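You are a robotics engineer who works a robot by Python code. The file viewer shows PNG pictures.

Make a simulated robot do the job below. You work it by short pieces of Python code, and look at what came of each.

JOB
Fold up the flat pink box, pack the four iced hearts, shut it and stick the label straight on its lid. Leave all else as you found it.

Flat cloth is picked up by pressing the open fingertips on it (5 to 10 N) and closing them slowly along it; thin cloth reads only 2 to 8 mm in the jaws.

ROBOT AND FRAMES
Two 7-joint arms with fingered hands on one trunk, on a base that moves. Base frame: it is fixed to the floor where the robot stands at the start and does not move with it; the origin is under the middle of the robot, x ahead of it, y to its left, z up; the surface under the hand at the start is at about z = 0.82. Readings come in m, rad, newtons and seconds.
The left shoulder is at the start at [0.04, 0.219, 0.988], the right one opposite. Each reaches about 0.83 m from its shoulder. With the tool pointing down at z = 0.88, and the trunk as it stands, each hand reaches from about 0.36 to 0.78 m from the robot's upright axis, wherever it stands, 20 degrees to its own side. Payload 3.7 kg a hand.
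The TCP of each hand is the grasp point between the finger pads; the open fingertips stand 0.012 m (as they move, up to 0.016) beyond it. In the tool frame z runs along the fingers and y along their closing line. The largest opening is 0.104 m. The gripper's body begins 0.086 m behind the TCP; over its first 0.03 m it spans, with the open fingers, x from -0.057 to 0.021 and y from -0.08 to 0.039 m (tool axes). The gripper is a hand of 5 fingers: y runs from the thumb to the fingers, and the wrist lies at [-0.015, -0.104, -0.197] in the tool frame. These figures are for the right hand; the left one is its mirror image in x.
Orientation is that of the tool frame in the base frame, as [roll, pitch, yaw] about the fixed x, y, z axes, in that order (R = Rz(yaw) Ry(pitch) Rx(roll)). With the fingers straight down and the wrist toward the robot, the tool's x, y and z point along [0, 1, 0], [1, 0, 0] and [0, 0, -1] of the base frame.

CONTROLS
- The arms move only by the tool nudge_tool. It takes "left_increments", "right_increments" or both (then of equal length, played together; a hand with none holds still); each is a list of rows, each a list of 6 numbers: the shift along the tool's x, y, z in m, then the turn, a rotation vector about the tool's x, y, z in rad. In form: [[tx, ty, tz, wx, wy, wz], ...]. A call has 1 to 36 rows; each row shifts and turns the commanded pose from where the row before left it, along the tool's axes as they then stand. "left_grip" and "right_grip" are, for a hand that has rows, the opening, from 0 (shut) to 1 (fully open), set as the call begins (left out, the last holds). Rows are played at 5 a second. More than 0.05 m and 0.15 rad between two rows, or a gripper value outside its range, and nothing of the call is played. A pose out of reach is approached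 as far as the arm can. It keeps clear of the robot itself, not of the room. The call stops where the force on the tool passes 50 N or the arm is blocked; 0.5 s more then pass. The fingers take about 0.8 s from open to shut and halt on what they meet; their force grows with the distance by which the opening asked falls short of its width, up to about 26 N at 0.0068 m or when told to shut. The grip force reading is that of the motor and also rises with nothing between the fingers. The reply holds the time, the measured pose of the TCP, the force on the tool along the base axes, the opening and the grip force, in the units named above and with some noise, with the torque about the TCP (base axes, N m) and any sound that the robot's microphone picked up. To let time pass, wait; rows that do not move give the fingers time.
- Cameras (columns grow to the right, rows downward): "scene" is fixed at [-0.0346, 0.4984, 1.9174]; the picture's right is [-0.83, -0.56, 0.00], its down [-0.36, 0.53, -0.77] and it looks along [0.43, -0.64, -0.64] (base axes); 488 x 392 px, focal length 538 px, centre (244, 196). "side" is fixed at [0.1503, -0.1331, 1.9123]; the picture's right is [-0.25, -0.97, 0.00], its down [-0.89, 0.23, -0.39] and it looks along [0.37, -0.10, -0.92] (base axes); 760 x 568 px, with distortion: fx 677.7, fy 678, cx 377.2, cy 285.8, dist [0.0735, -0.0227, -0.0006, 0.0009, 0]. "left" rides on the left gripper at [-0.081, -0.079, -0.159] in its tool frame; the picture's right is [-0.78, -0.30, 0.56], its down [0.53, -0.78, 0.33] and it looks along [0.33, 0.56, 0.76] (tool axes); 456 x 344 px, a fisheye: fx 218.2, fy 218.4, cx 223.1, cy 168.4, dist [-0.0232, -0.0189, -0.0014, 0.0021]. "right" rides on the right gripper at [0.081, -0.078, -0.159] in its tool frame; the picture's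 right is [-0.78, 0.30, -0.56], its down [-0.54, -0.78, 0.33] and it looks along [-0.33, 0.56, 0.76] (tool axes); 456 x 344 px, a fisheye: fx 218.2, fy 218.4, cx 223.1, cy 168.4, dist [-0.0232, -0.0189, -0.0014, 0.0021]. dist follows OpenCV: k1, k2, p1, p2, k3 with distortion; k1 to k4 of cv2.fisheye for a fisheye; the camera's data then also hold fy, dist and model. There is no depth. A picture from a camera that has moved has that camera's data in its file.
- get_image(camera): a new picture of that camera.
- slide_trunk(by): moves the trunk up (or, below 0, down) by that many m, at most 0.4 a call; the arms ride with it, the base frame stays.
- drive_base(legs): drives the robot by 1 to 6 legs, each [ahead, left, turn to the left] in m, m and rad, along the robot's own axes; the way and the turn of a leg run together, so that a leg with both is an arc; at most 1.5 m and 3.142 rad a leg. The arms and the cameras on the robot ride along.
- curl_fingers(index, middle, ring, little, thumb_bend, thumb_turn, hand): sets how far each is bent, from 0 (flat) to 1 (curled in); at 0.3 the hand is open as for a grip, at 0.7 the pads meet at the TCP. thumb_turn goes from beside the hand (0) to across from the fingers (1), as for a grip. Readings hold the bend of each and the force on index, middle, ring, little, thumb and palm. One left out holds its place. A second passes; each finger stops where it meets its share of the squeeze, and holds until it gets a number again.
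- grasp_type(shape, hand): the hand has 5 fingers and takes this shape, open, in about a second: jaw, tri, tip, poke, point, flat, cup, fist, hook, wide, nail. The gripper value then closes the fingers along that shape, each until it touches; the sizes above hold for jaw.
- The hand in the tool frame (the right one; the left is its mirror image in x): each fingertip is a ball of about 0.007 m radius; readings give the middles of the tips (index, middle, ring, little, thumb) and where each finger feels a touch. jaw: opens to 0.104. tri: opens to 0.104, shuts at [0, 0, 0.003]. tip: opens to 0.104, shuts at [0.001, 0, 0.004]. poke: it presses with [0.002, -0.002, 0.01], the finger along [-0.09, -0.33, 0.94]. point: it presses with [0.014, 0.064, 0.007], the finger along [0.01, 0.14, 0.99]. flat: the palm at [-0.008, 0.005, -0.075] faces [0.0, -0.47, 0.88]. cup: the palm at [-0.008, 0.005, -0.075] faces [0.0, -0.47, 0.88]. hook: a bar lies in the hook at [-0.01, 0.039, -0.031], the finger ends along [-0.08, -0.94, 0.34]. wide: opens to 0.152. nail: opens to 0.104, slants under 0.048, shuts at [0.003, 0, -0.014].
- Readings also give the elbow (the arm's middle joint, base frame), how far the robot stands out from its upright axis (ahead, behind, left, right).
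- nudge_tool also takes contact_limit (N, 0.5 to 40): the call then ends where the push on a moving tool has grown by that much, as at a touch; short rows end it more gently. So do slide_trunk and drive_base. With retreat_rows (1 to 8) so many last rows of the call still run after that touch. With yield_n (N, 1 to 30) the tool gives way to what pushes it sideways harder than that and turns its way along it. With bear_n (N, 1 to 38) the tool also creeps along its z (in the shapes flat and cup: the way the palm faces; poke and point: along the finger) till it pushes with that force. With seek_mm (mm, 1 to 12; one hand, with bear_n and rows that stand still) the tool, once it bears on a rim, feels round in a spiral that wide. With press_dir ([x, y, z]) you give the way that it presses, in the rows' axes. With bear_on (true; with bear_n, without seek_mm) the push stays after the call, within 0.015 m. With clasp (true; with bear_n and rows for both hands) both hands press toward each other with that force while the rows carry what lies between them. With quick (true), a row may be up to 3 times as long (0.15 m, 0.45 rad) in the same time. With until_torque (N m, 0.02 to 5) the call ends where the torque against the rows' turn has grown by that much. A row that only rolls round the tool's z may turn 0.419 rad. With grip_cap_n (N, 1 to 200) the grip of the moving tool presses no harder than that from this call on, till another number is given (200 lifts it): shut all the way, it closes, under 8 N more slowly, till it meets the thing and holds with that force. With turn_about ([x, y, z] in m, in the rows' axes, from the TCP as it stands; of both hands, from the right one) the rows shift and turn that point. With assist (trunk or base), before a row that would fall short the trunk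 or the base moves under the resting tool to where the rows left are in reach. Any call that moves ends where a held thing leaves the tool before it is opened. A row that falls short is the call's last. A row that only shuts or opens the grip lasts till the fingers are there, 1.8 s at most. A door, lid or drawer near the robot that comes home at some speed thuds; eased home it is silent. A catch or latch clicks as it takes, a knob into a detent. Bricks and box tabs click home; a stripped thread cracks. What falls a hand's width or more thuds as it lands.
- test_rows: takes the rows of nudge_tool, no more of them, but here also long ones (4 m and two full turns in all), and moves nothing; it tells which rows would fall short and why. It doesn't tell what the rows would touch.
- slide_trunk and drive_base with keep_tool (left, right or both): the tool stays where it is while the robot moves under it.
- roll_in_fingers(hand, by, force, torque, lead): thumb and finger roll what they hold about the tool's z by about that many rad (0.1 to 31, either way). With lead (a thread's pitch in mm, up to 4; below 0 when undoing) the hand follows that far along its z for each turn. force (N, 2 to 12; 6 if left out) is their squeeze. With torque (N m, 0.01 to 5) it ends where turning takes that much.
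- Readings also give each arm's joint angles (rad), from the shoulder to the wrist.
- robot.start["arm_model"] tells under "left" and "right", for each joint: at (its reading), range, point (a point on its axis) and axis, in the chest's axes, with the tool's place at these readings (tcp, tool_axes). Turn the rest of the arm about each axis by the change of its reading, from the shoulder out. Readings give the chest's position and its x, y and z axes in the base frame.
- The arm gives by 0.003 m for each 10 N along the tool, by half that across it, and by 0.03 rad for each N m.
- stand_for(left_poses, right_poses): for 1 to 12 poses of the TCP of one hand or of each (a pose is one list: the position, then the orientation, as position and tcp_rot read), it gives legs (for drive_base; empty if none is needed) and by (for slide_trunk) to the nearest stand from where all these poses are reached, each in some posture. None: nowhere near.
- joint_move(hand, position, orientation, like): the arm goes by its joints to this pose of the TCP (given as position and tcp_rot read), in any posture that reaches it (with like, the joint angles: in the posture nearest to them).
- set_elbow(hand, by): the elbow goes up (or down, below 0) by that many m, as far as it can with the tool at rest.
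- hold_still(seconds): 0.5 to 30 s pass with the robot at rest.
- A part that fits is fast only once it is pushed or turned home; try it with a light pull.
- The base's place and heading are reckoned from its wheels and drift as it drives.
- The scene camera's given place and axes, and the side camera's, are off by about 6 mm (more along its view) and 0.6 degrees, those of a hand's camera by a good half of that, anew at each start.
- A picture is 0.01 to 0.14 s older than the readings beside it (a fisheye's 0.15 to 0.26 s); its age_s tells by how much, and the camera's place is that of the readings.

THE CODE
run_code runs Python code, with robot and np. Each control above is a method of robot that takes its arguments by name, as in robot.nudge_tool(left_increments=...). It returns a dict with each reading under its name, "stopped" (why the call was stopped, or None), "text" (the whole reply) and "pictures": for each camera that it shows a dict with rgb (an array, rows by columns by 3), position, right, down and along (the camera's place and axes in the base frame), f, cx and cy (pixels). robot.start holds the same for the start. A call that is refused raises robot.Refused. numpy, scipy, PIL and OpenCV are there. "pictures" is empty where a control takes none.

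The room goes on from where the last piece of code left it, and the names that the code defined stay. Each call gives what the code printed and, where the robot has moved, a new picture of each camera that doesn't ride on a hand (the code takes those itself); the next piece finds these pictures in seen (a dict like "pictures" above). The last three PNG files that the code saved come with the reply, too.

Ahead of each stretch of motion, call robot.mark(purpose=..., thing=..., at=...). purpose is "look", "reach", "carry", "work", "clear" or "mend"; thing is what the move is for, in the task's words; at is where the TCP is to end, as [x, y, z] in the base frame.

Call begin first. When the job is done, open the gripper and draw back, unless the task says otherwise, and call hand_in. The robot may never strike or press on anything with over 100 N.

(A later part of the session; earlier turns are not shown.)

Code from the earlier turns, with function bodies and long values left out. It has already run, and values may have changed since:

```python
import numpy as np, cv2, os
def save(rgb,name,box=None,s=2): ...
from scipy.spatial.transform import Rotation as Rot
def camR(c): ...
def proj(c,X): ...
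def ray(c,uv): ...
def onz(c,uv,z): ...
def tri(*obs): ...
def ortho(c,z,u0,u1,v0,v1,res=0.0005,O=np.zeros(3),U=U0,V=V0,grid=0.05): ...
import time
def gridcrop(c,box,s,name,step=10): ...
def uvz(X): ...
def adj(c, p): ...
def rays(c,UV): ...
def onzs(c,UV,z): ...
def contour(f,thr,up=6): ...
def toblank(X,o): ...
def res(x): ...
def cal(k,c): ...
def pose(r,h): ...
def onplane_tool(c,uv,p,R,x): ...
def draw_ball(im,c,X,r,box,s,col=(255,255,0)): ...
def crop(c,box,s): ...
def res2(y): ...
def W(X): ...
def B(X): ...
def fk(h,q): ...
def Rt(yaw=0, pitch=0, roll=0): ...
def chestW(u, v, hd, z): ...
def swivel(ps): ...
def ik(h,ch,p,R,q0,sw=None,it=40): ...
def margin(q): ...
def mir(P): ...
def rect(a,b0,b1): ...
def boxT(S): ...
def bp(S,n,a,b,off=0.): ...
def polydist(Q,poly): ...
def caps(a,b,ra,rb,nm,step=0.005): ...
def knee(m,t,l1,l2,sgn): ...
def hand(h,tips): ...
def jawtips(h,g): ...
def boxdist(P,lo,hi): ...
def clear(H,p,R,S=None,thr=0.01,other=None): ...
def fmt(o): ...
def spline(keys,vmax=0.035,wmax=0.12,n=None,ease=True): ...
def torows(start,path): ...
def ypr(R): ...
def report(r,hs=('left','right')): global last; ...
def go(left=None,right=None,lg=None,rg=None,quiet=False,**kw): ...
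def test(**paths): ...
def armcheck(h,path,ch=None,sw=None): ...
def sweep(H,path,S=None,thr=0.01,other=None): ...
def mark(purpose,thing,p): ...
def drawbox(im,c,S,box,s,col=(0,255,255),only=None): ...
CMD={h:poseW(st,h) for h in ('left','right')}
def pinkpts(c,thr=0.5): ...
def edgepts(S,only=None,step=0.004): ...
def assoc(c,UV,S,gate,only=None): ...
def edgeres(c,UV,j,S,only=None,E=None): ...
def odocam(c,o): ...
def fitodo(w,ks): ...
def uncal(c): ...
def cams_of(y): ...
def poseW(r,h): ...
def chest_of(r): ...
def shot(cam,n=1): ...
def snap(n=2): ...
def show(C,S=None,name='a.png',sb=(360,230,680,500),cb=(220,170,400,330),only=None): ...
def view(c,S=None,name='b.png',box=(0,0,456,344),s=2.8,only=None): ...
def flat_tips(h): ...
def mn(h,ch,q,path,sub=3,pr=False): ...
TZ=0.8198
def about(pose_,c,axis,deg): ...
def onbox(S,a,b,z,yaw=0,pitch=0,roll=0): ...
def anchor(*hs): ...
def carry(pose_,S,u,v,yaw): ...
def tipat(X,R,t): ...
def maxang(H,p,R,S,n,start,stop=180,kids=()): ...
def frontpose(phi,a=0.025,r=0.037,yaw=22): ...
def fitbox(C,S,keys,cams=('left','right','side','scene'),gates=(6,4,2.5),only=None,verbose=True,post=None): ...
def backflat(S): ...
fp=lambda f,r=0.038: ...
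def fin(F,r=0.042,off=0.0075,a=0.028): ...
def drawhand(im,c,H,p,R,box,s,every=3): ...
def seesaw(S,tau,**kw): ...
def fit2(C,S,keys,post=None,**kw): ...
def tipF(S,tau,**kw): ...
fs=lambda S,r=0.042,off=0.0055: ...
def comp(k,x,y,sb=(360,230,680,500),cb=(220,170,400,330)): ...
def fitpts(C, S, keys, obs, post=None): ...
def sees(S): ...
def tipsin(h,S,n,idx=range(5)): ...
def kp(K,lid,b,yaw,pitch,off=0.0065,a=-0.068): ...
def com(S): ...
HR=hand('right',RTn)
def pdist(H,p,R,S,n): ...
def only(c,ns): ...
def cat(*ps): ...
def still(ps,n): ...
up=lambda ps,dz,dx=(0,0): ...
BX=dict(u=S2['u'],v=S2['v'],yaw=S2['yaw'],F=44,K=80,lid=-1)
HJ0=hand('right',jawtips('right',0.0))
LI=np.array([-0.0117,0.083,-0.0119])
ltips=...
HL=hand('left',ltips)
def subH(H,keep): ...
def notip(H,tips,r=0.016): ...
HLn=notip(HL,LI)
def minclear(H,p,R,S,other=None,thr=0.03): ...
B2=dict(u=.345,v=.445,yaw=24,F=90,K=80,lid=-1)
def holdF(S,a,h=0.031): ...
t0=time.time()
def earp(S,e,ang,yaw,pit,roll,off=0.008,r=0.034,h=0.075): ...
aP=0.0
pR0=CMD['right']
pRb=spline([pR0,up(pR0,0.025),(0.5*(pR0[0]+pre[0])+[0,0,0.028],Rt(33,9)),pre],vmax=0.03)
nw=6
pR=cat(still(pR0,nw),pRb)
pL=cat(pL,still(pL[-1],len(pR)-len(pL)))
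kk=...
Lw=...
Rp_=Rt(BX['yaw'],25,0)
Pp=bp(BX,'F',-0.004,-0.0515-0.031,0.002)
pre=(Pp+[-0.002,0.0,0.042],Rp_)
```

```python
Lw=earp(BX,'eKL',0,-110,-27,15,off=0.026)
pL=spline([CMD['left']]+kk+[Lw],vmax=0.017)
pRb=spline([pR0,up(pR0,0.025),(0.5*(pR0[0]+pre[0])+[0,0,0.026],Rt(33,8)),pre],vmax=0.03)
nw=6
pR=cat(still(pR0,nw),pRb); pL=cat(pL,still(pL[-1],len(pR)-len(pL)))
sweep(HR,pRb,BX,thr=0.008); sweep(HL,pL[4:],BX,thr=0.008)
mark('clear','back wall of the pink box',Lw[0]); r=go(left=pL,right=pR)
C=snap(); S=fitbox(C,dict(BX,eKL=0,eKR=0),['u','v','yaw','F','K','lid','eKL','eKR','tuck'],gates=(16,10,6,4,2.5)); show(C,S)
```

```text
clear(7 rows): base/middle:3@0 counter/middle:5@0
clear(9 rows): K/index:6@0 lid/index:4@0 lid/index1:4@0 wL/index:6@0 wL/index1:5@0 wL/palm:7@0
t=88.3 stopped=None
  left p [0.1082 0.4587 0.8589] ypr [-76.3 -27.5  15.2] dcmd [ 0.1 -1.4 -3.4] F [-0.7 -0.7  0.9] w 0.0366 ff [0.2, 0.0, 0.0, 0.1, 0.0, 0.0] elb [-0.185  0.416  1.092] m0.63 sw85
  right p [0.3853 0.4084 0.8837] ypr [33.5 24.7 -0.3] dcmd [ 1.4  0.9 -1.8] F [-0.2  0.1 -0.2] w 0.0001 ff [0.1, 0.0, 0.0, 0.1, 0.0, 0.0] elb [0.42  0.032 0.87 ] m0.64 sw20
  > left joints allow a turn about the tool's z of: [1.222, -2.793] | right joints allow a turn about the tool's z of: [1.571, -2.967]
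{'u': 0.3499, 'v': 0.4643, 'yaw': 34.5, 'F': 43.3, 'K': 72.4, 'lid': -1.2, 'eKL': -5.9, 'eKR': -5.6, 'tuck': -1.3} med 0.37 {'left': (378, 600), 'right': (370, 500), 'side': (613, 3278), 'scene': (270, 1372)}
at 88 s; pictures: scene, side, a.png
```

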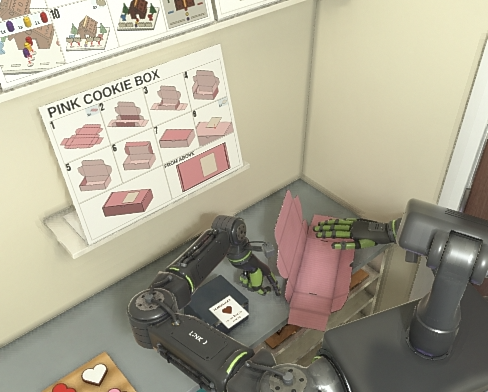

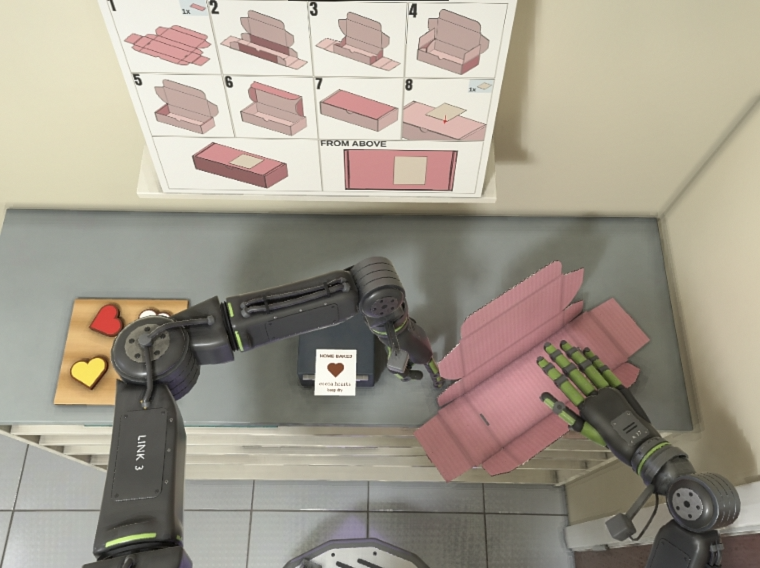

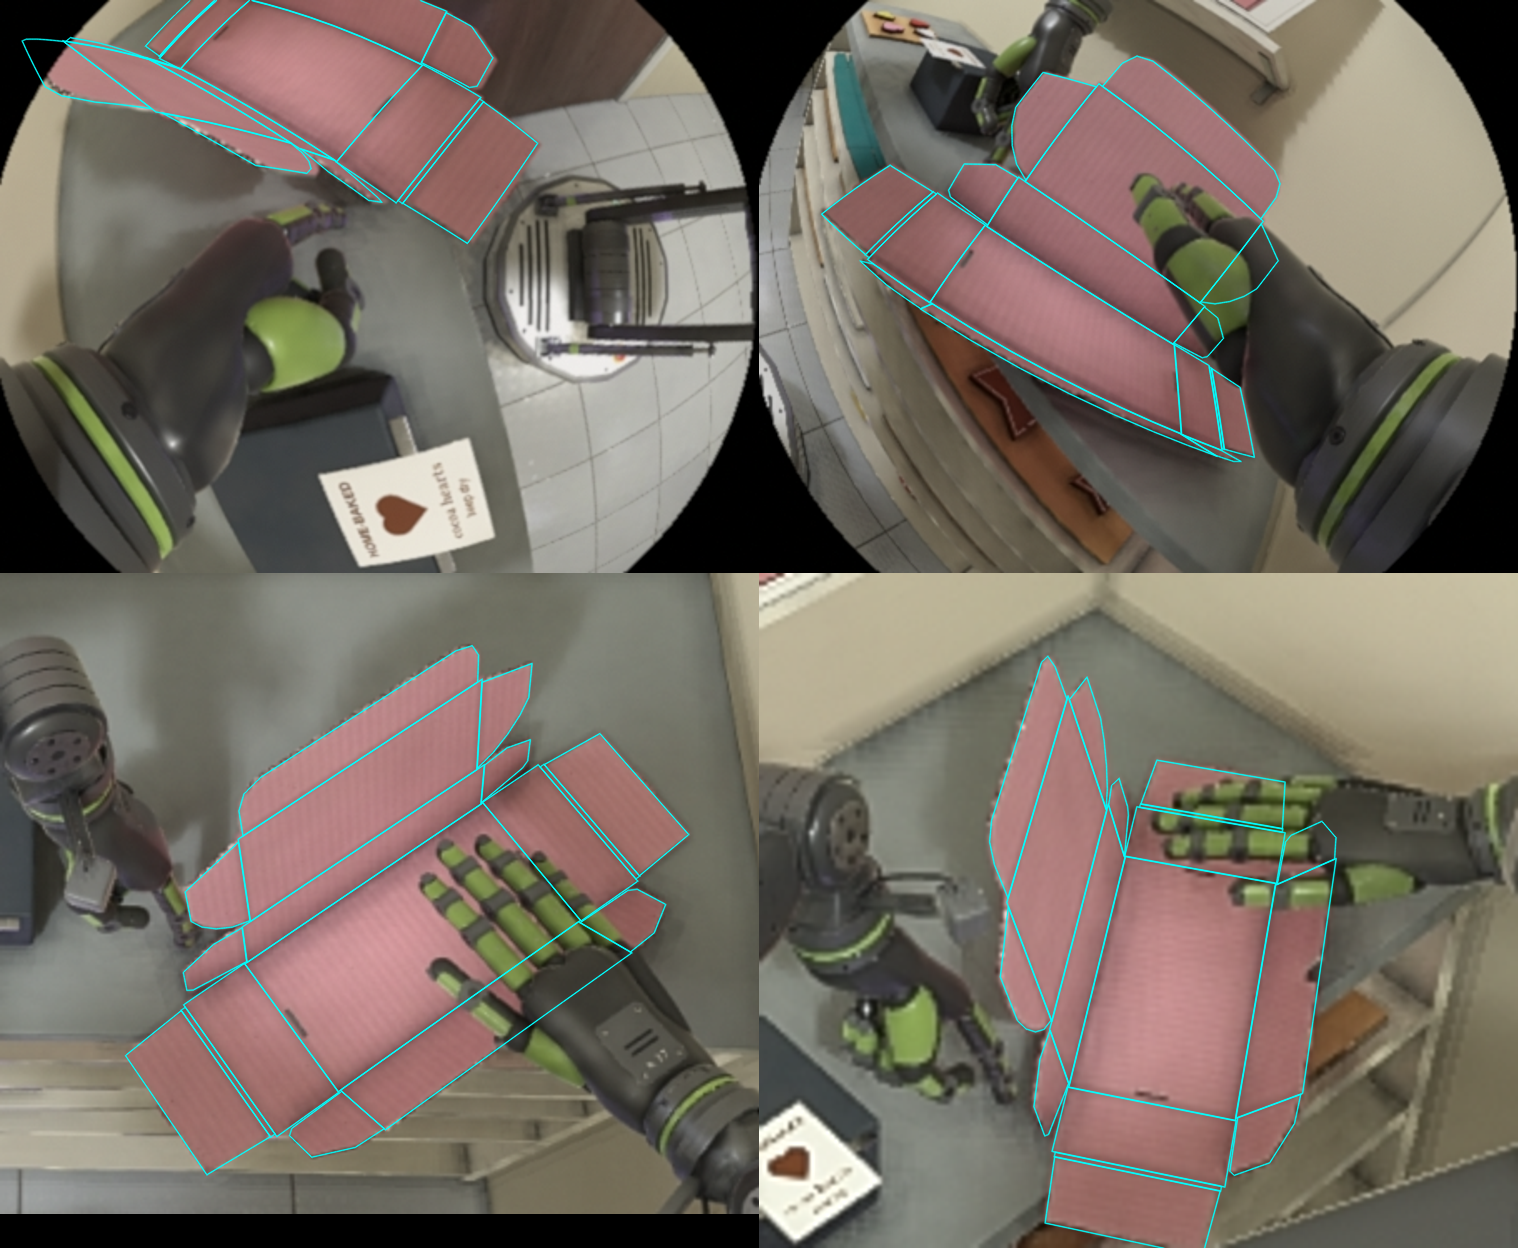

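```python
BX=S; anchor('left','right')
aP=-0.004
Rp_=Rt(BX['yaw'],27,0); Pp=bp(BX,'F',aP,-0.0515-0.030,0.003)
pR=spline([CMD['right'],(Pp+[0.001,-0.003,0.022],Rp_),(Pp,Rp_)],n=5)
for i,g in enumerate((1,0.75,0.5,0.25,0.22)): print(fmt(clear(hand('right',jawtips('right',g)),*pR[i],BX,thr=0.02)))
print([ (q[0][2]-TZ).round(3) for q in pR])
```

```text
frame/wrist:15
F/thumb:20 frame/wrist:11
F/thumb:12 frame/wrist:11
F/index:15 F/middle:16 F/ring:18 F/thumb:7 counter/thumb:13 frame/wrist:11
F/index:11 F/little:19 F/middle:11 F/ring:14 F/thumb:8 base/index:20 base/middle:20 counter/thumb:7 frame/wrist:12
[np.float64(0.059), np.float64(0.05), np.float64(0.039), np.float64(0.029), np.float64(0.024)]
at 88 s; pictures: none, as the robot has not moved
```

```python
mark('reach','front wall of the pink box',Pp)
r=robot.grasp_type(shape='jaw',hand='right'); last=r; report(r)
r=go(right=pR,rg=0.22)
C=snap(); S=fitbox(C,BX,['u','v','yaw','F','K'],gates=(8,4,2.5)); show(C,S); tipsin('right',S,'F')
```

```text
t=89.2 stopped=None
  left p [0.1081 0.4586 0.8588] ypr [-76.2 -27.6  15.4] dcmd [-0.1 -0.  -0.1] F [ 0.7  0.3 -0.6] w 0.0366 ff [0.0, 0.1, 0.0, 0.0, 0.0, 0.1] elb [-0.185  0.416  1.092] m0.63 sw85
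  right p [0.3853 0.4084 0.8837] ypr [33.5 24.7 -0.3] dcmd [0. 0. 0.] F [-0.4 -0.4  0.6] w 0.1002 ff [0.0, 0.1, 0.0, 0.0, 0.0, 0.1] elb [0.42  0.032 0.87 ] m0.64 sw20
t=90.7 stopped=None
  left p [0.1081 0.4587 0.8587] ypr [-76.3 -27.5  15.2] dcmd [-0.1  0.1 -0.2] F [-0.2  0.  -0.7] w 0.0366 ff [0.1, 0.1, 0.0, 0.1, 0.0, 0.0] elb [-0.185  0.416  1.092] m0.63 sw85
  right p [0.3864 0.4027 0.8418] ypr [34.6 27.1 -0.2] dcmd [-0.5 -0.6 -1.5] F [-0.2 -1.2 -0.3] w 0.0242 ff [0.1, 0.0, 0.2, 0.0, 0.1, 0.0] elb [0.406 0.007 0.86 ] m0.72 sw20
  > right joints allow a turn about the tool's z of: [1.222, -2.793]
{'u': 0.3498, 'v': 0.4641, 'yaw': 34.5, 'F': 43.7, 'K': 72.4, 'lid': -1.2, 'eKL': -5.9, 'eKR': -5.6, 'tuck': -1.3} med 0.37 {'left': (414, 550), 'right': (373, 498), 'side': (638, 3271), 'scene': (291, 1406)}
right 0 [0.3716 0.4143 0.8465] in F [-0.0102 -0.0708  0.0175]
right 1 [0.3852 0.4243 0.8468] in F [ 0.0067 -0.0706  0.0181]
right 2 [0.3992 0.4324 0.8495] in F [ 0.0228 -0.0734  0.0191]
right 3 [0.413  0.4382 0.8617] in F [ 0.0374 -0.084   0.0258]
right 4 [0.3959 0.3891 0.8294] in F [-0.0045 -0.084  -0.0188]
at 91 s; pictures: scene, side, a.png
```

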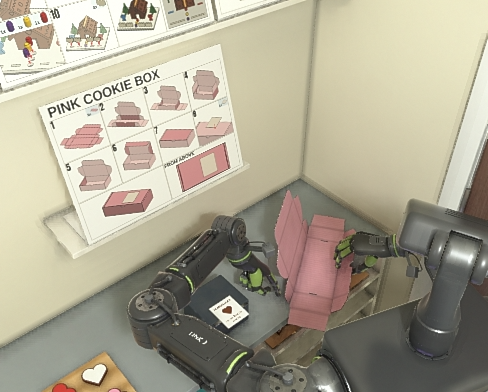

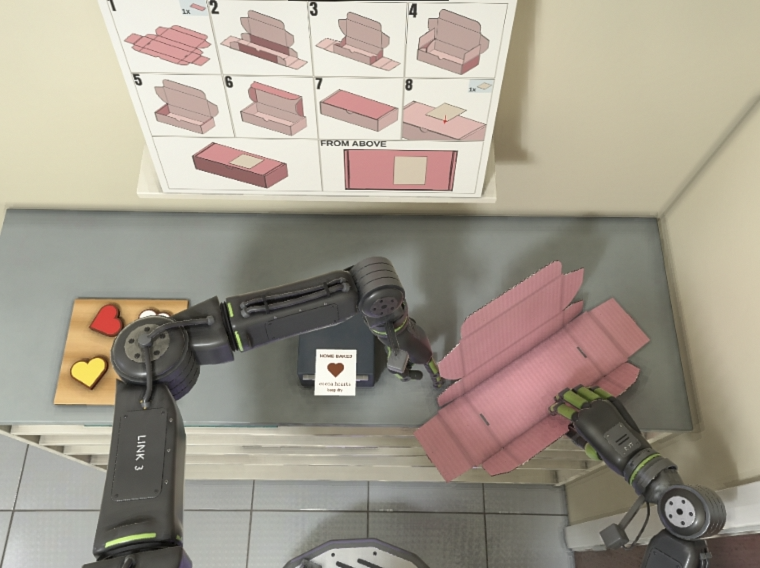

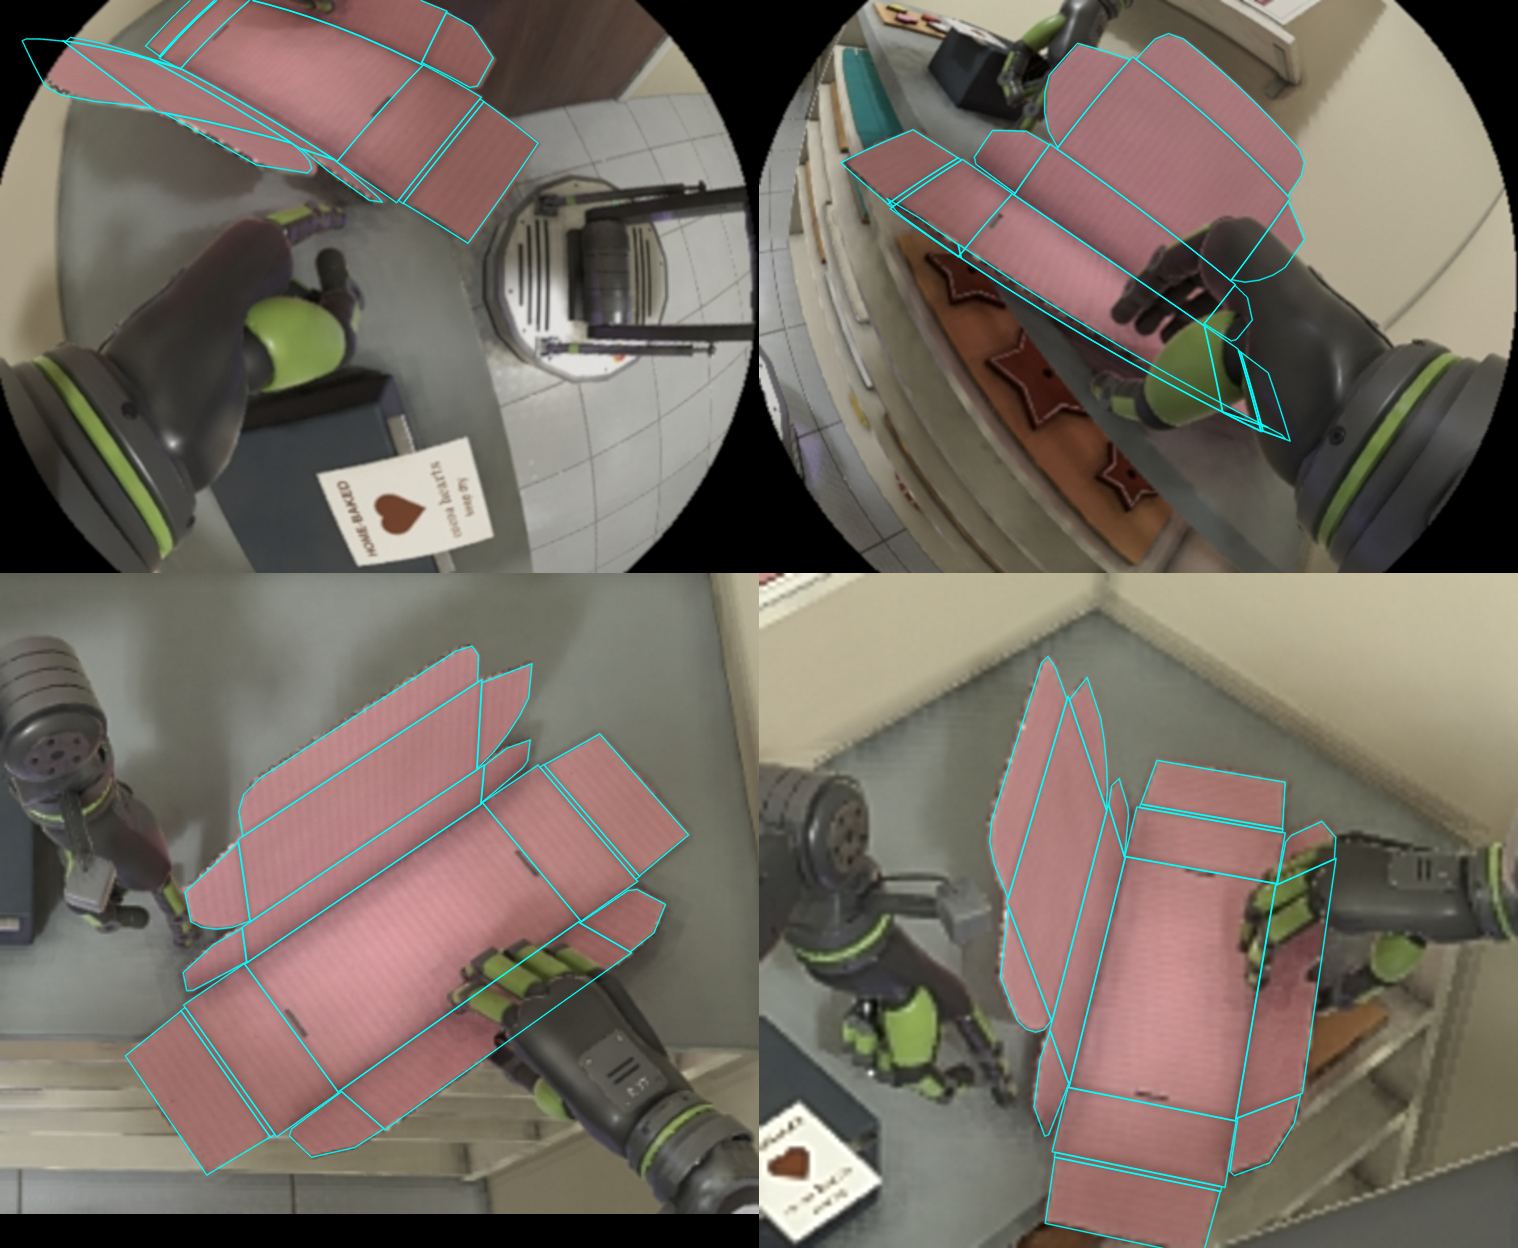

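```python
BX=S
def hingeF(S,a=0): return bp(S,'base',a,-0.0515,0)
def adir(S): y=np.radians(S['yaw']); return np.array([np.cos(y),np.sin(y),0])
def bdir(S): y=np.radians(S['yaw']); return np.array([-np.sin(y),np.cos(y),0])
p0,R0=CMD['right']
q1=about((p0,R0),hingeF(BX),adir(BX),-14); q1=(q1[0],Rt(BX['yaw'],23,0))
print(q1[0]-p0)
mark('reach','front wall of the pink box',q1[0])
r=go(right=spline([(p0,R0),q1],n=3),rg=0)
C=snap(); S=fitbox(C,dict(BX,F=62),['u','v','yaw','F','K'],gates=(12,8,4,2.5)); show(C,S); tipsin('right',S,'F')
```

```text
[-0.0034  0.005   0.0041]
t=91.8 stopped=None
  left p [0.108  0.4588 0.8587] ypr [-76.3 -27.5  15.2] dcmd [-0.1  0.2 -0.2] F [0.8 0.4 0.5] w 0.0366 ff [0.0, 0.1, 0.0, 0.0, 0.0, 0.0] elb [-0.185  0.416  1.092] m0.63 sw85
  right p [0.3808 0.4067 0.8469] ypr [34.7 23.1 -0.1] dcmd [-2.8 -1.6 -0.5] F [0.3 0.6 0.7] w 0.0 ff [0.5, 0.6, 0.2, 0.1, 1.4, 0.1] elb [0.411 0.023 0.868] m0.69 sw21
  > right_touch: [[0.0059, -0.0004, 0.0073], [-0.0114, 0.0002, 0.0074], -, -, [-0.0001, -0.0043, -0.0021]] | right joints allow a turn about the tool's z of: [1.396, -2.793]
{'u': 0.347, 'v': 0.4684, 'yaw': 34.1, 'F': 47.4, 'K': 71.0, 'lid': -1.2, 'eKL': -5.9, 'eKR': -5.6, 'tuck': -1.3} med 0.37 {'left': (428, 569), 'right': (381, 516), 'side': (591, 3246), 'scene': (277, 1348)}
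right 0 [0.3724 0.4092 0.8455] in F [-0.0122 -0.0778  0.0082]
right 1 [0.3864 0.4193 0.8452] in F [ 0.0051 -0.0772  0.0084]
right 2 [0.401  0.4264 0.8471] in F [ 0.0211 -0.0803  0.008 ]
right 3 [0.4152 0.4317 0.8602] in F [ 0.0359 -0.0923  0.0142]
right 4 [0.3859 0.3983 0.8398] in F [-0.007  -0.0848 -0.0078]
at 92 s; pictures: scene, side, a.png
```

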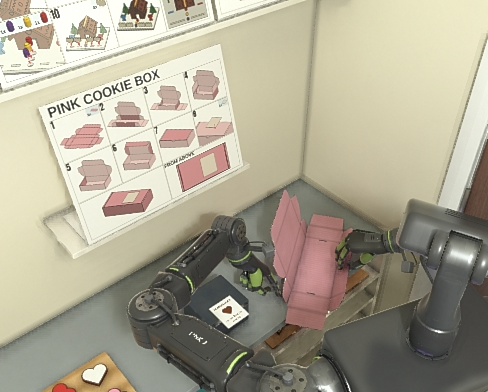

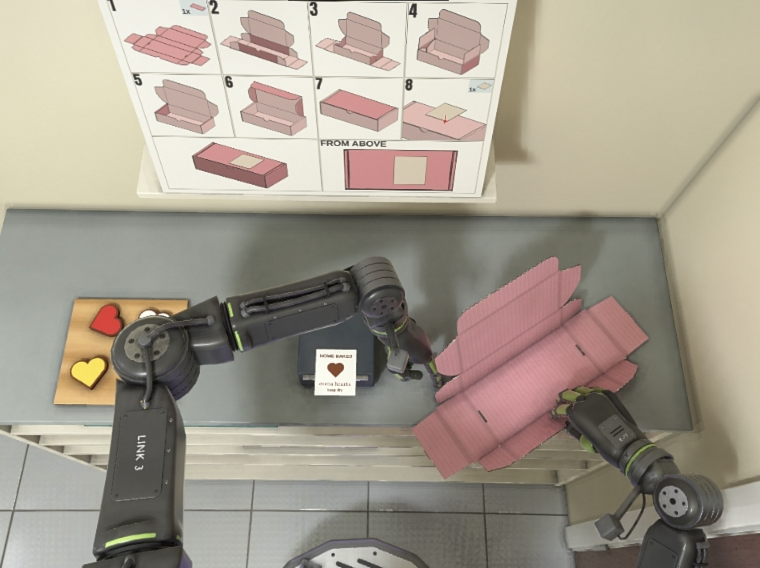

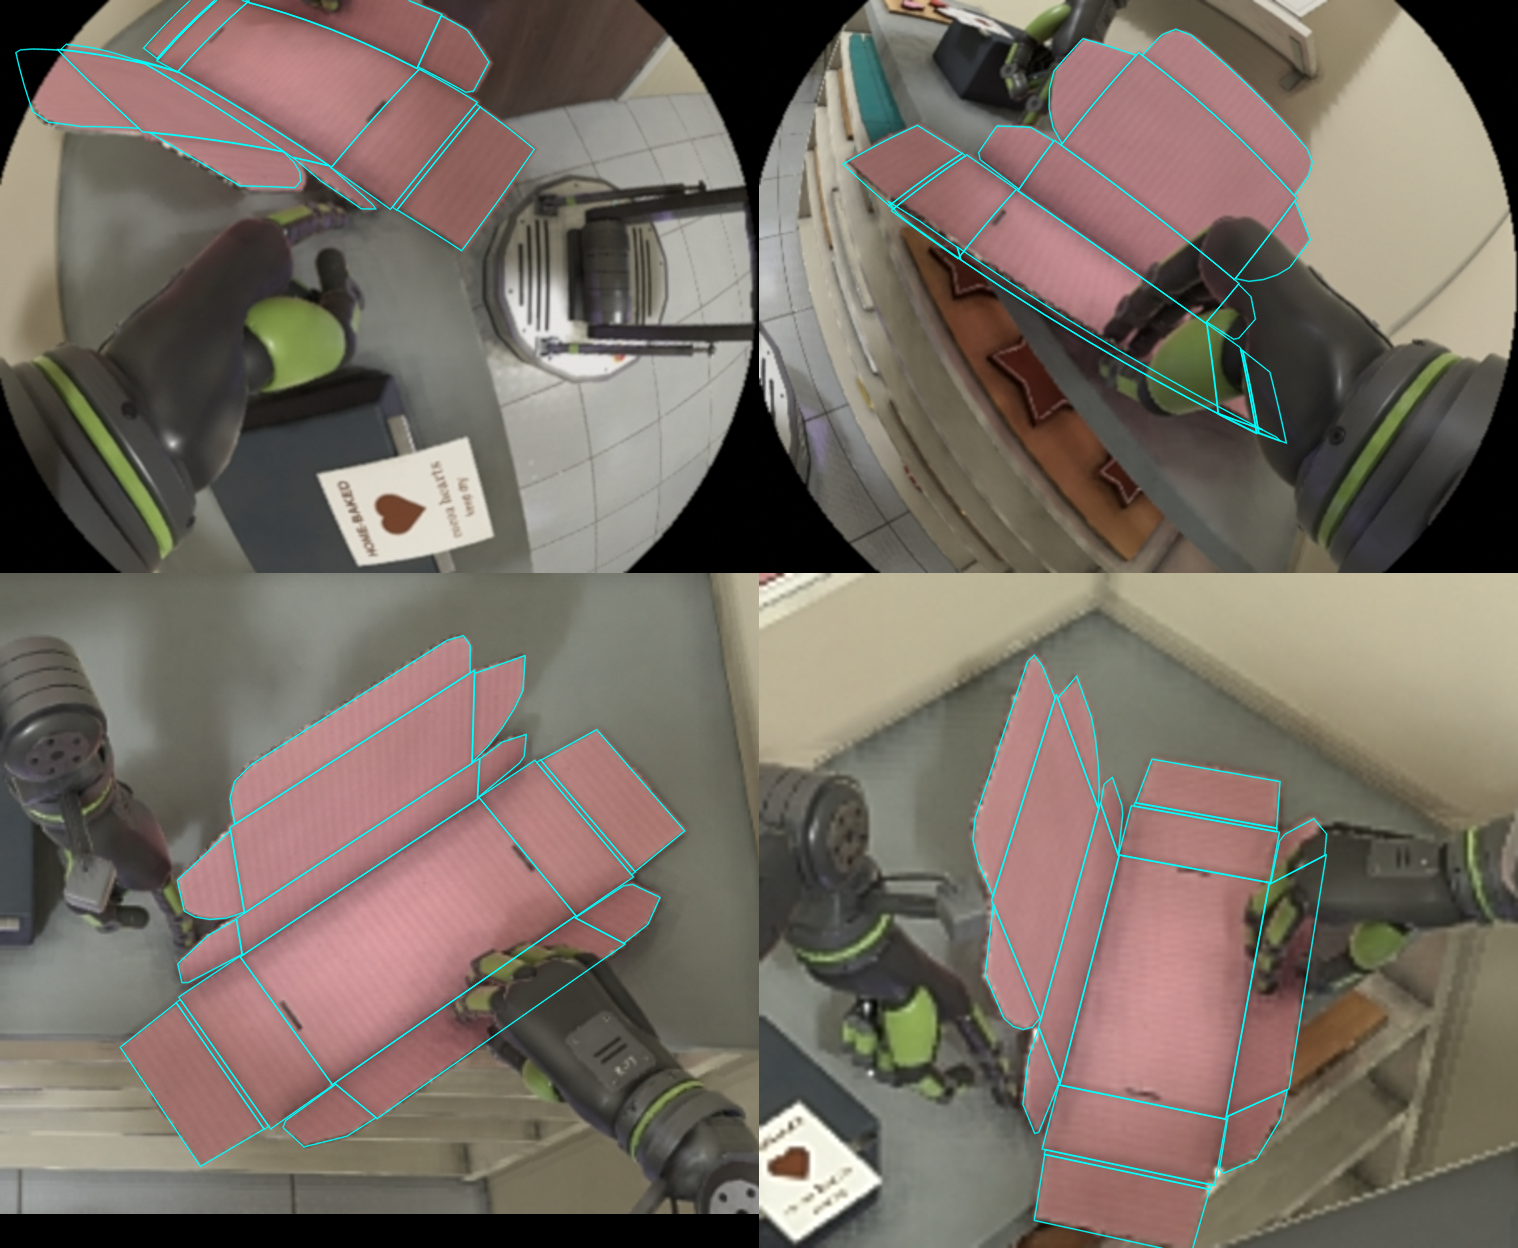

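```python
print(last['text'])
r=robot.get_image(camera='right'); print(r['text'])
```

```text
time_s: 91.8
left_position: [0.4183, -0.2192, 0.8587]
left_tcp_rot: [-2.661, 0.266, -0.011]
left_contact_force: [0.2, -0.9, 0.5]
left_moment: [-0.02, 0.03, 0.0]
left_gripper_width: 0.0366
left_grasp_force: 0.0
left_shape: fingers
left_bend: [0.12, 1.0, 1.0, 1.0, 1.0, 0.93]
left_finger forces: [0.0, 0.1, 0.0, 0.0, 0.0, 0.0]
left_fingertips: [[-0.0124, 0.0828, -0.0121], [0.01, -0.0069, -0.0574], [0.0254, -0.0102, -0.0631], [0.0354, -0.009, -0.0667], [-0.0109, 0.0366, -0.0339]]
left_joint angles: [1.367, 0.536, -1.501, 1.45, 1.681, -1.374, -0.094]
left_elbow: [0.4492, 0.0718, 1.0916]
right_position: [0.3002, -0.4705, 0.8469]
right_tcp_rot: [2.738, -0.001, 1.926]
right_contact_force: [0.5, -0.4, 0.7]
right_moment: [-0.02, -0.03, 0.0]
right_gripper_width: 0.0
right_grasp_force: 9.0
right_shape: jaw
right_bend: [0.7, 0.7, 0.71, 0.71, 0.68, 1.0]
right_finger forces: [0.5, 0.6, 0.2, 0.1, 1.4, 0.1]
right_fingertips: [[0.0055, 0.0057, 0.004], [-0.0118, 0.0059, 0.0044], [-0.0278, 0.0044, 0.0016], [-0.0425, 0.0061, -0.0119], [0.0005, -0.0118, 0.0027]]
right_touch: [[0.0059, -0.0004, 0.0073], [-0.0114, 0.0002, 0.0074], -, -, [-0.0001, -0.0043, -0.0021]]
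right_joint angles: [0.267, 0.354, 0.028, 1.808, 1.143, -1.319, -0.777]
right_elbow: [-0.0839, -0.4033, 0.8677]
right joints allow a turn about the tool's z of: [1.396, -2.793]
trunk travel left (down, up): [-0.383, 0.088]
robot x, y, heading: [-0.016, -0.0532, -0.596]
stands out: [0.569, 0.354, 0.432, 0.39]
chest position: [-0.0134, -0.0556, 1.1454]
chest axes: [[0.8305, -0.5571, -0.0021], [0.5571, 0.8305, 0.0003], [0.0016, -0.0014, 1.0]]
taken
at 92 s; pictures: none, as the robot has not moved
```

```python
r=robot.hold_still(seconds=0.6); last=r; report(r); print(r['right_grasp_force'],r['right_bend'],r['right_fingertips'])
```

```text
t=92.5 stopped=None
  left p [0.1077 0.459  0.8586] ypr [-76.3 -27.5  15.2] dcmd [-0.5  0.3 -0.3] F [ 0.6 -0.4  0.4] w 0.0366 ff [0.1, 0.1, 0.0, 0.1, 0.0, 0.1] elb [-0.187  0.417  1.092] m0.63 sw85
  right p [0.3812 0.4069 0.847 ] ypr [34.6 23.4  0.3] dcmd [-2.3 -1.4 -0.4] F [-0.3  0.4  1.2] w 0.0004 ff [12.8, 5.3, 4.5, 0.0, 21.4, 0.0] elb [0.411 0.023 0.868] m0.69 sw21
  > right_touch: [[0.0041, 0.0009, 0.0048], [-0.0096, -0.0006, 0.0038], [-0.0264, -0.0031, 0.0011], -, [-0.0003, -0.0021, 0.0014]]
26.5 [0.71, 0.71, 0.71, 0.71, 0.68, 1.0] [[0.0042, 0.0051, 0.0029], [-0.0109, 0.0041, 0.0028], [-0.028, 0.0011, -0.0005], [-0.0424, 0.0027, -0.0119], [0.0003, -0.007, 0.0015]]
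at 93 s; pictures: scene, side
```

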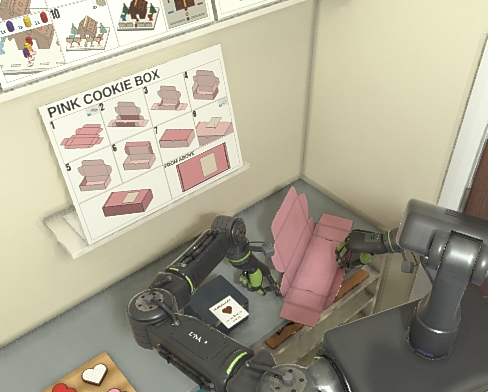

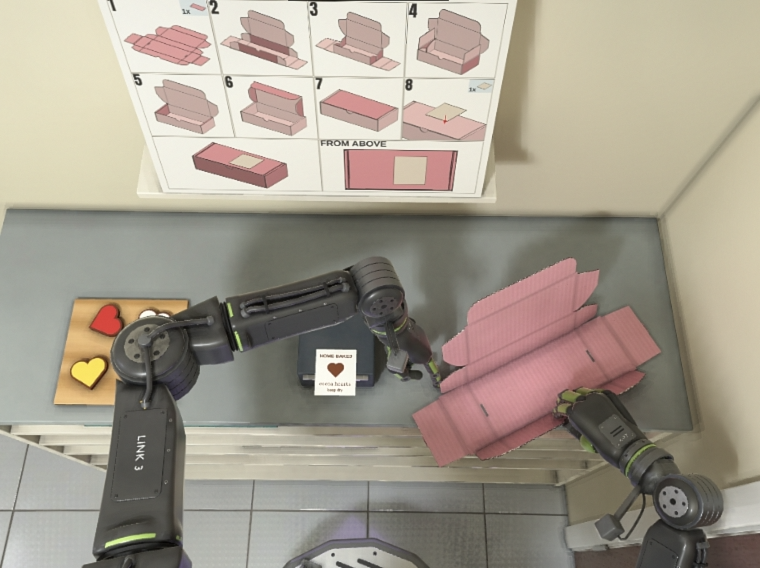

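```python
C=snap(); S=fitbox(C,dict(S,F=58,yaw=27,v=0.465,u=0.353),['u','v','yaw','F','K'],gates=(14,8,4,2.5)); S=fitbox(C,S,['u','v','yaw','F','K','z','tilt','bank','lid','eKL','eKR'],gates=(4,2.5)); show(C,S); tipsin('right',S,'F')
```

```text
{'u': 0.3563, 'v': 0.4684, 'yaw': 27.5, 'F': 60.4, 'K': 71.3, 'lid': -1.2, 'eKL': -5.9, 'eKR': -5.6, 'tuck': -1.3} med 0.37 {'left': (358, 514), 'right': (391, 465), 'side': (610, 3253), 'scene': (258, 1401)}
{'u': 0.3563, 'v': 0.4678, 'yaw': 27.6, 'F': 60.8, 'K': 70.5, 'lid': -0.2, 'eKL': -3.8, 'eKR': -5.4, 'tuck': -1.3, 'z': 0.8223, 'tilt': -0.1, 'bank': -0.2} med 0.27 {'left': (371, 514), 'right': (386, 465), 'side': (620, 3253), 'scene': (258, 1401)}
right 0 [0.3745 0.4093 0.8463] in F [-0.0109 -0.0767  0.004 ]
right 1 [0.3874 0.4171 0.8461] in F [ 0.0042 -0.076   0.0047]
right 2 [0.4038 0.4235 0.8481] in F [ 0.0217 -0.0786  0.0039]
right 3 [0.4173 0.4291 0.8592] in F [ 0.0363 -0.089   0.0082]
right 4 [0.3843 0.402  0.8428] in F [-0.0056 -0.079  -0.0074]
at 93 s; pictures: a.png
```

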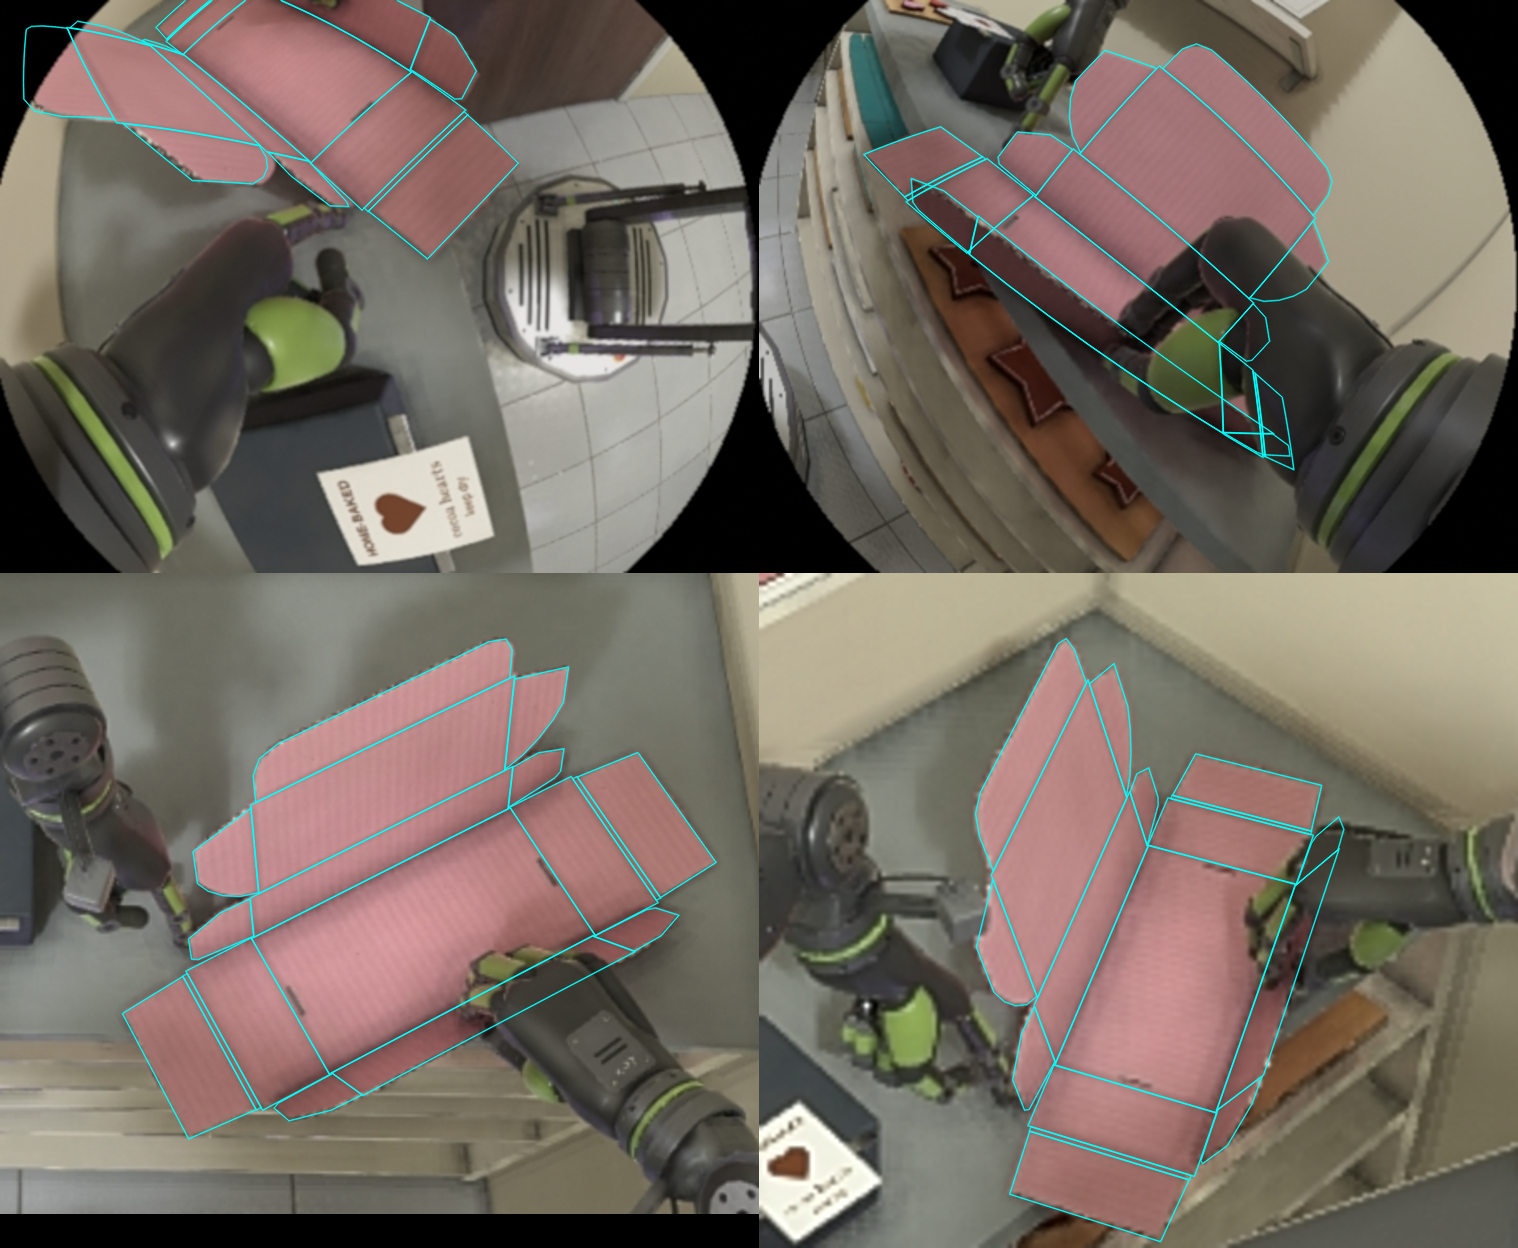

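```python
BX={k:S[k] for k in ('u','v','yaw','F','K','lid','eKL','eKR')}; anchor('right')
p0,R0=CMD['right']
def Farc(p0,R0,S,dF,dpitch,dz=0):
    pin=p0+R0@np.array([0,-0.001,0.002]); pin2=about((pin,R0),hingeF(S),adir(S),-dF)[0]+[0,0,dz]
    R1=Rot.from_rotvec(-adir(S)*np.radians(dpitch)).as_matrix()@R0
    return (pin2-R1@np.array([0,-0.001,0.002]),R1)
path=spline([(p0,R0),Farc(p0,R0,BX,7,9,-0.0015),Farc(p0,R0,BX,19,25,-0.002)],n=5)
print(ypr(path[-1][1]),path[-1][0]-p0)
mark('work','front wall of the pink box',path[-1][0])
r=go(right=path,bear_n=8,bear_on=True)
C=snap(); S=fitbox(C,dict(BX,F=79),['u','v','yaw','F','K'],gates=(10,6,4,2.5)); show(C,S); tipsin('right',S,'F')
```

```text
[34.13   -1.4739 -2.6568] [-0.0044  0.0085  0.001 ]
t=93.9 stopped=None
  left p [0.1086 0.4606 0.8571] ypr [-76.2 -27.6  15.4] dcmd [ 0.4  2.  -1.8] F [ 0.3 -0.3  0.1] w 0.0366 ff [0.1, 0.0, 0.1, 0.0, 0.0, 0.0] elb [-0.187  0.417  1.092] m0.63 sw85
  right p [0.3764 0.418  0.8494] ypr [34.4 -1.4 -3. ] dcmd [-0.3  2.6  1.4] F [-0.9  0.6  7.5] w 0.0005 ff [15.9, 5.0, 4.9, 0.0, 24.0, 0.1] elb [0.436 0.099 0.909] m0.38 sw26
  > right_touch: [[0.0073, 0.001, 0.0038], [-0.0096, -0.0014, 0.0043], [-0.0271, -0.0031, 0.0013], -, [0.0015, -0.0028, 0.0012]] | right joints allow a turn about the tool's z of: [1.92, -2.618]
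{'u': 0.3566, 'v': 0.4678, 'yaw': 27.2, 'F': 83.4, 'K': 69.8, 'lid': -0.2, 'eKL': -3.8, 'eKR': -5.4} med 0.42 {'left': (396, 498), 'right': (663, 798), 'side': (536, 3173), 'scene': (258, 1354)}
right 0 [0.3684 0.4174 0.8467] in F [-0.0125 -0.0773  0.0042]
right 1 [0.3831 0.4257 0.8457] in F [ 0.0044 -0.0763  0.0048]
right 2 [0.3994 0.4338 0.8476] in F [ 0.0226 -0.0782  0.0048]
right 3 [0.4102 0.4444 0.8595] in F [ 0.037  -0.0895  0.0107]
right 4 [0.3791 0.4114 0.8471] in F [-0.0058 -0.0789 -0.0058]
at 94 s; pictures: scene, side, a.png
```

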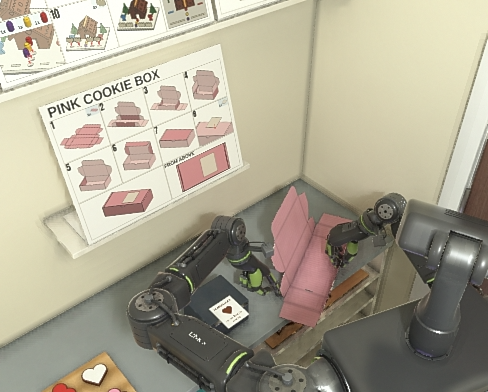

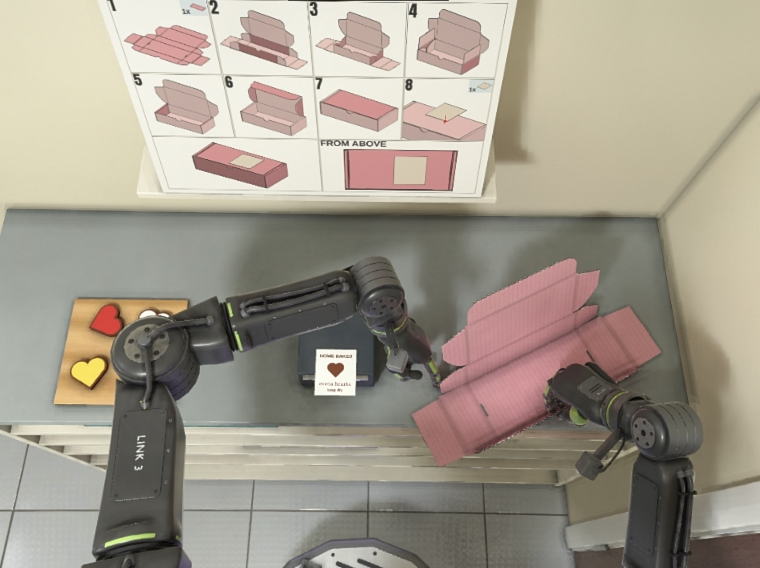

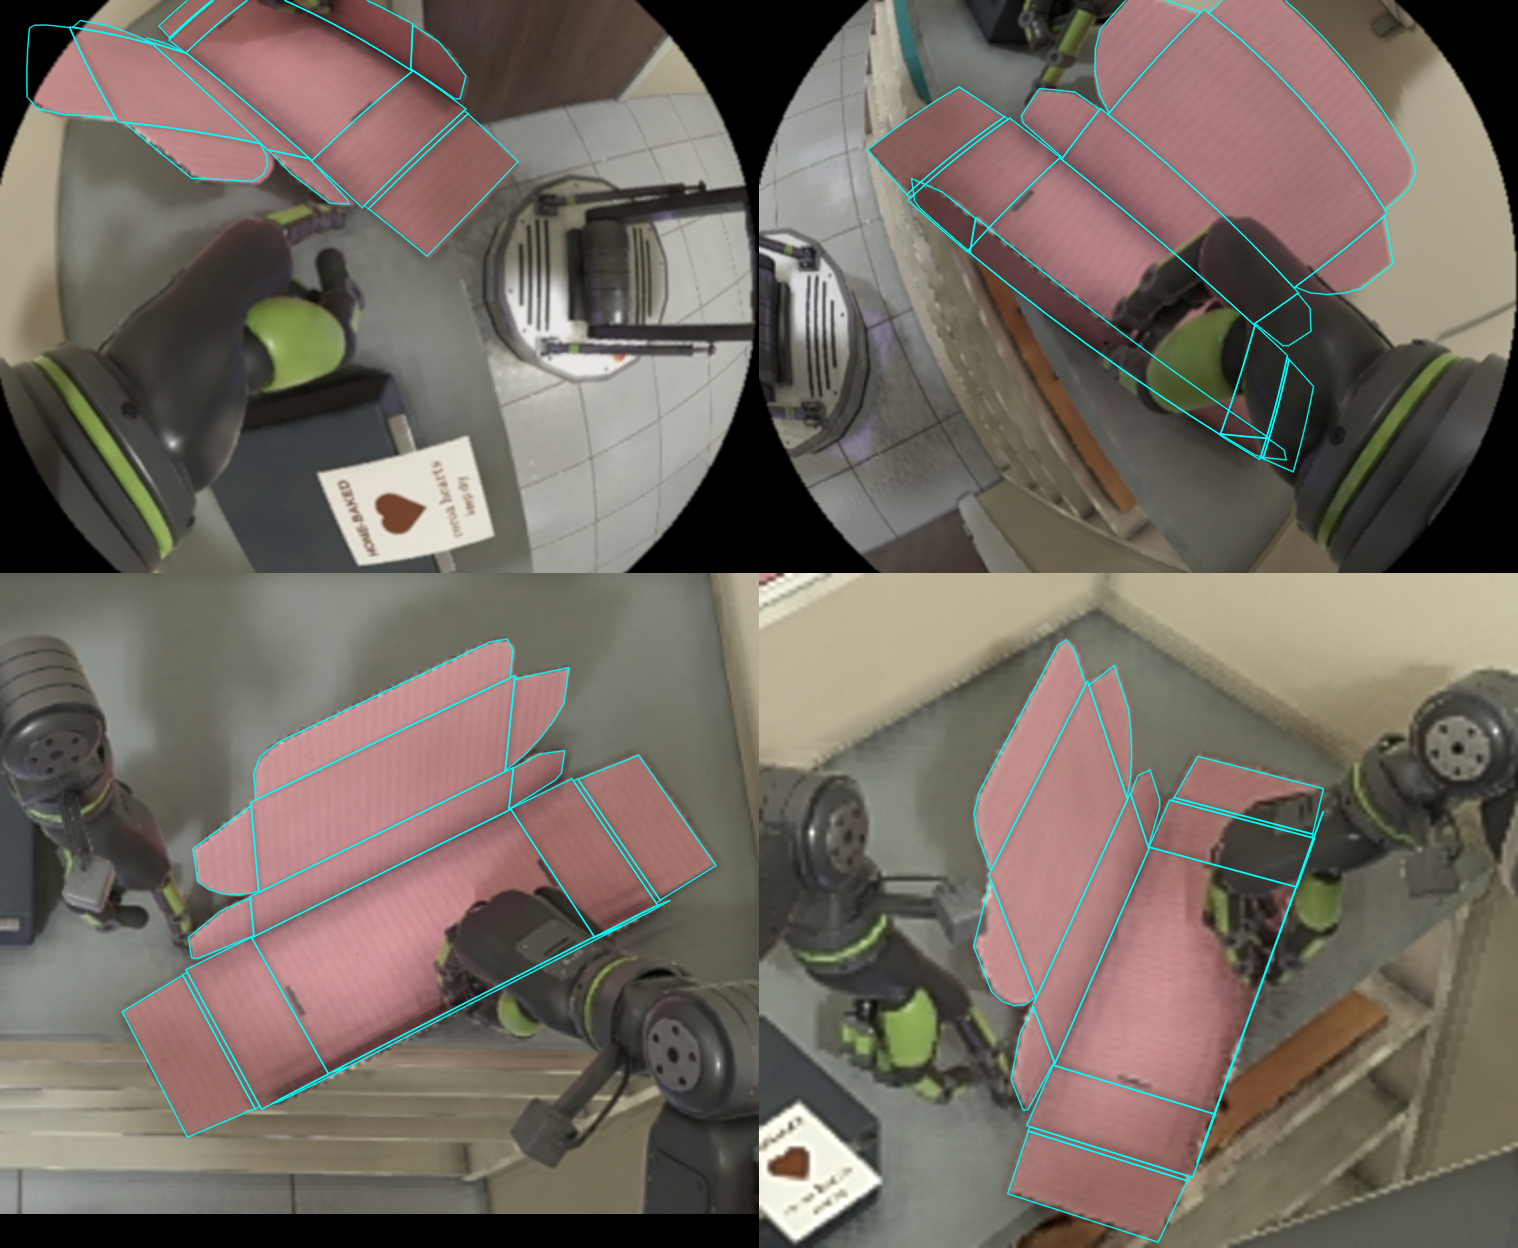

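```python
BX=S; anchor('left')
HJ0=hand('right',np.array(last['right_fingertips'])); hp=poseW(last,'right')
def earS(S,e,ang,flex=11):
    S_=dict(S); S_[e]=ang; w=e[1]; S_[w]=S[w]+flex*np.cos(np.radians(ang)); return S_
plan=[(0,-103,-25,14,0),(25,-100,-19,10,8),(55,-94,-12,3,10),(90,-86,-8,-6,10),(125,-79,-9,-20,10),(150,-74,-10,-27,11),(176,-70,-10,-30,12)]
ks=[]
for ang,y,p_,ro,fl in plan:
    S_=earS(BX,'eKL',ang,fl); ps=earp(S_,'eKL',ang,y,p_,ro,r=0.033,h=0.0755); ks.append(ps)
    print(ang,ps[0].round(3),fmt(clear(HLn,*ps,S_,thr=0.012,other=(HJ0,*hp))))
pL=spline([CMD['left']]+ks,vmax=0.014); print(len(pL)); armcheck('left',pL); test(left=pL)
```

```text
0 [0.122 0.462 0.861] eKL/index:-0 eKL/index1:10 wL/index:9 wL/index1:7 wL/palm:6
25 [0.129 0.439 0.859] eKL/index:3
55 [0.144 0.419 0.854] eKL/index:5
90 [0.166 0.409 0.855] eKL/index:9
125 [0.188 0.412 0.861] 
150 [0.199 0.419 0.861] 
176 [0.204 0.429 0.855] 
12
left ik err 0.000 margin 0.24 elbow u max -0.051 [ 1.35  0.11 -1.66  1.71  0.7  -1.77  1.04]
test: every row is in reach
left fingertips at the last pose, as now bent (base frame): [[0.4, -0.381, 0.848], [0.348, -0.319, 0.911], [0.355, -0.312, 0.924], [0.361, -0.308, 0.933], [0.366, -0.353, 0.874]]
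at 94 s; pictures: scene, side
```

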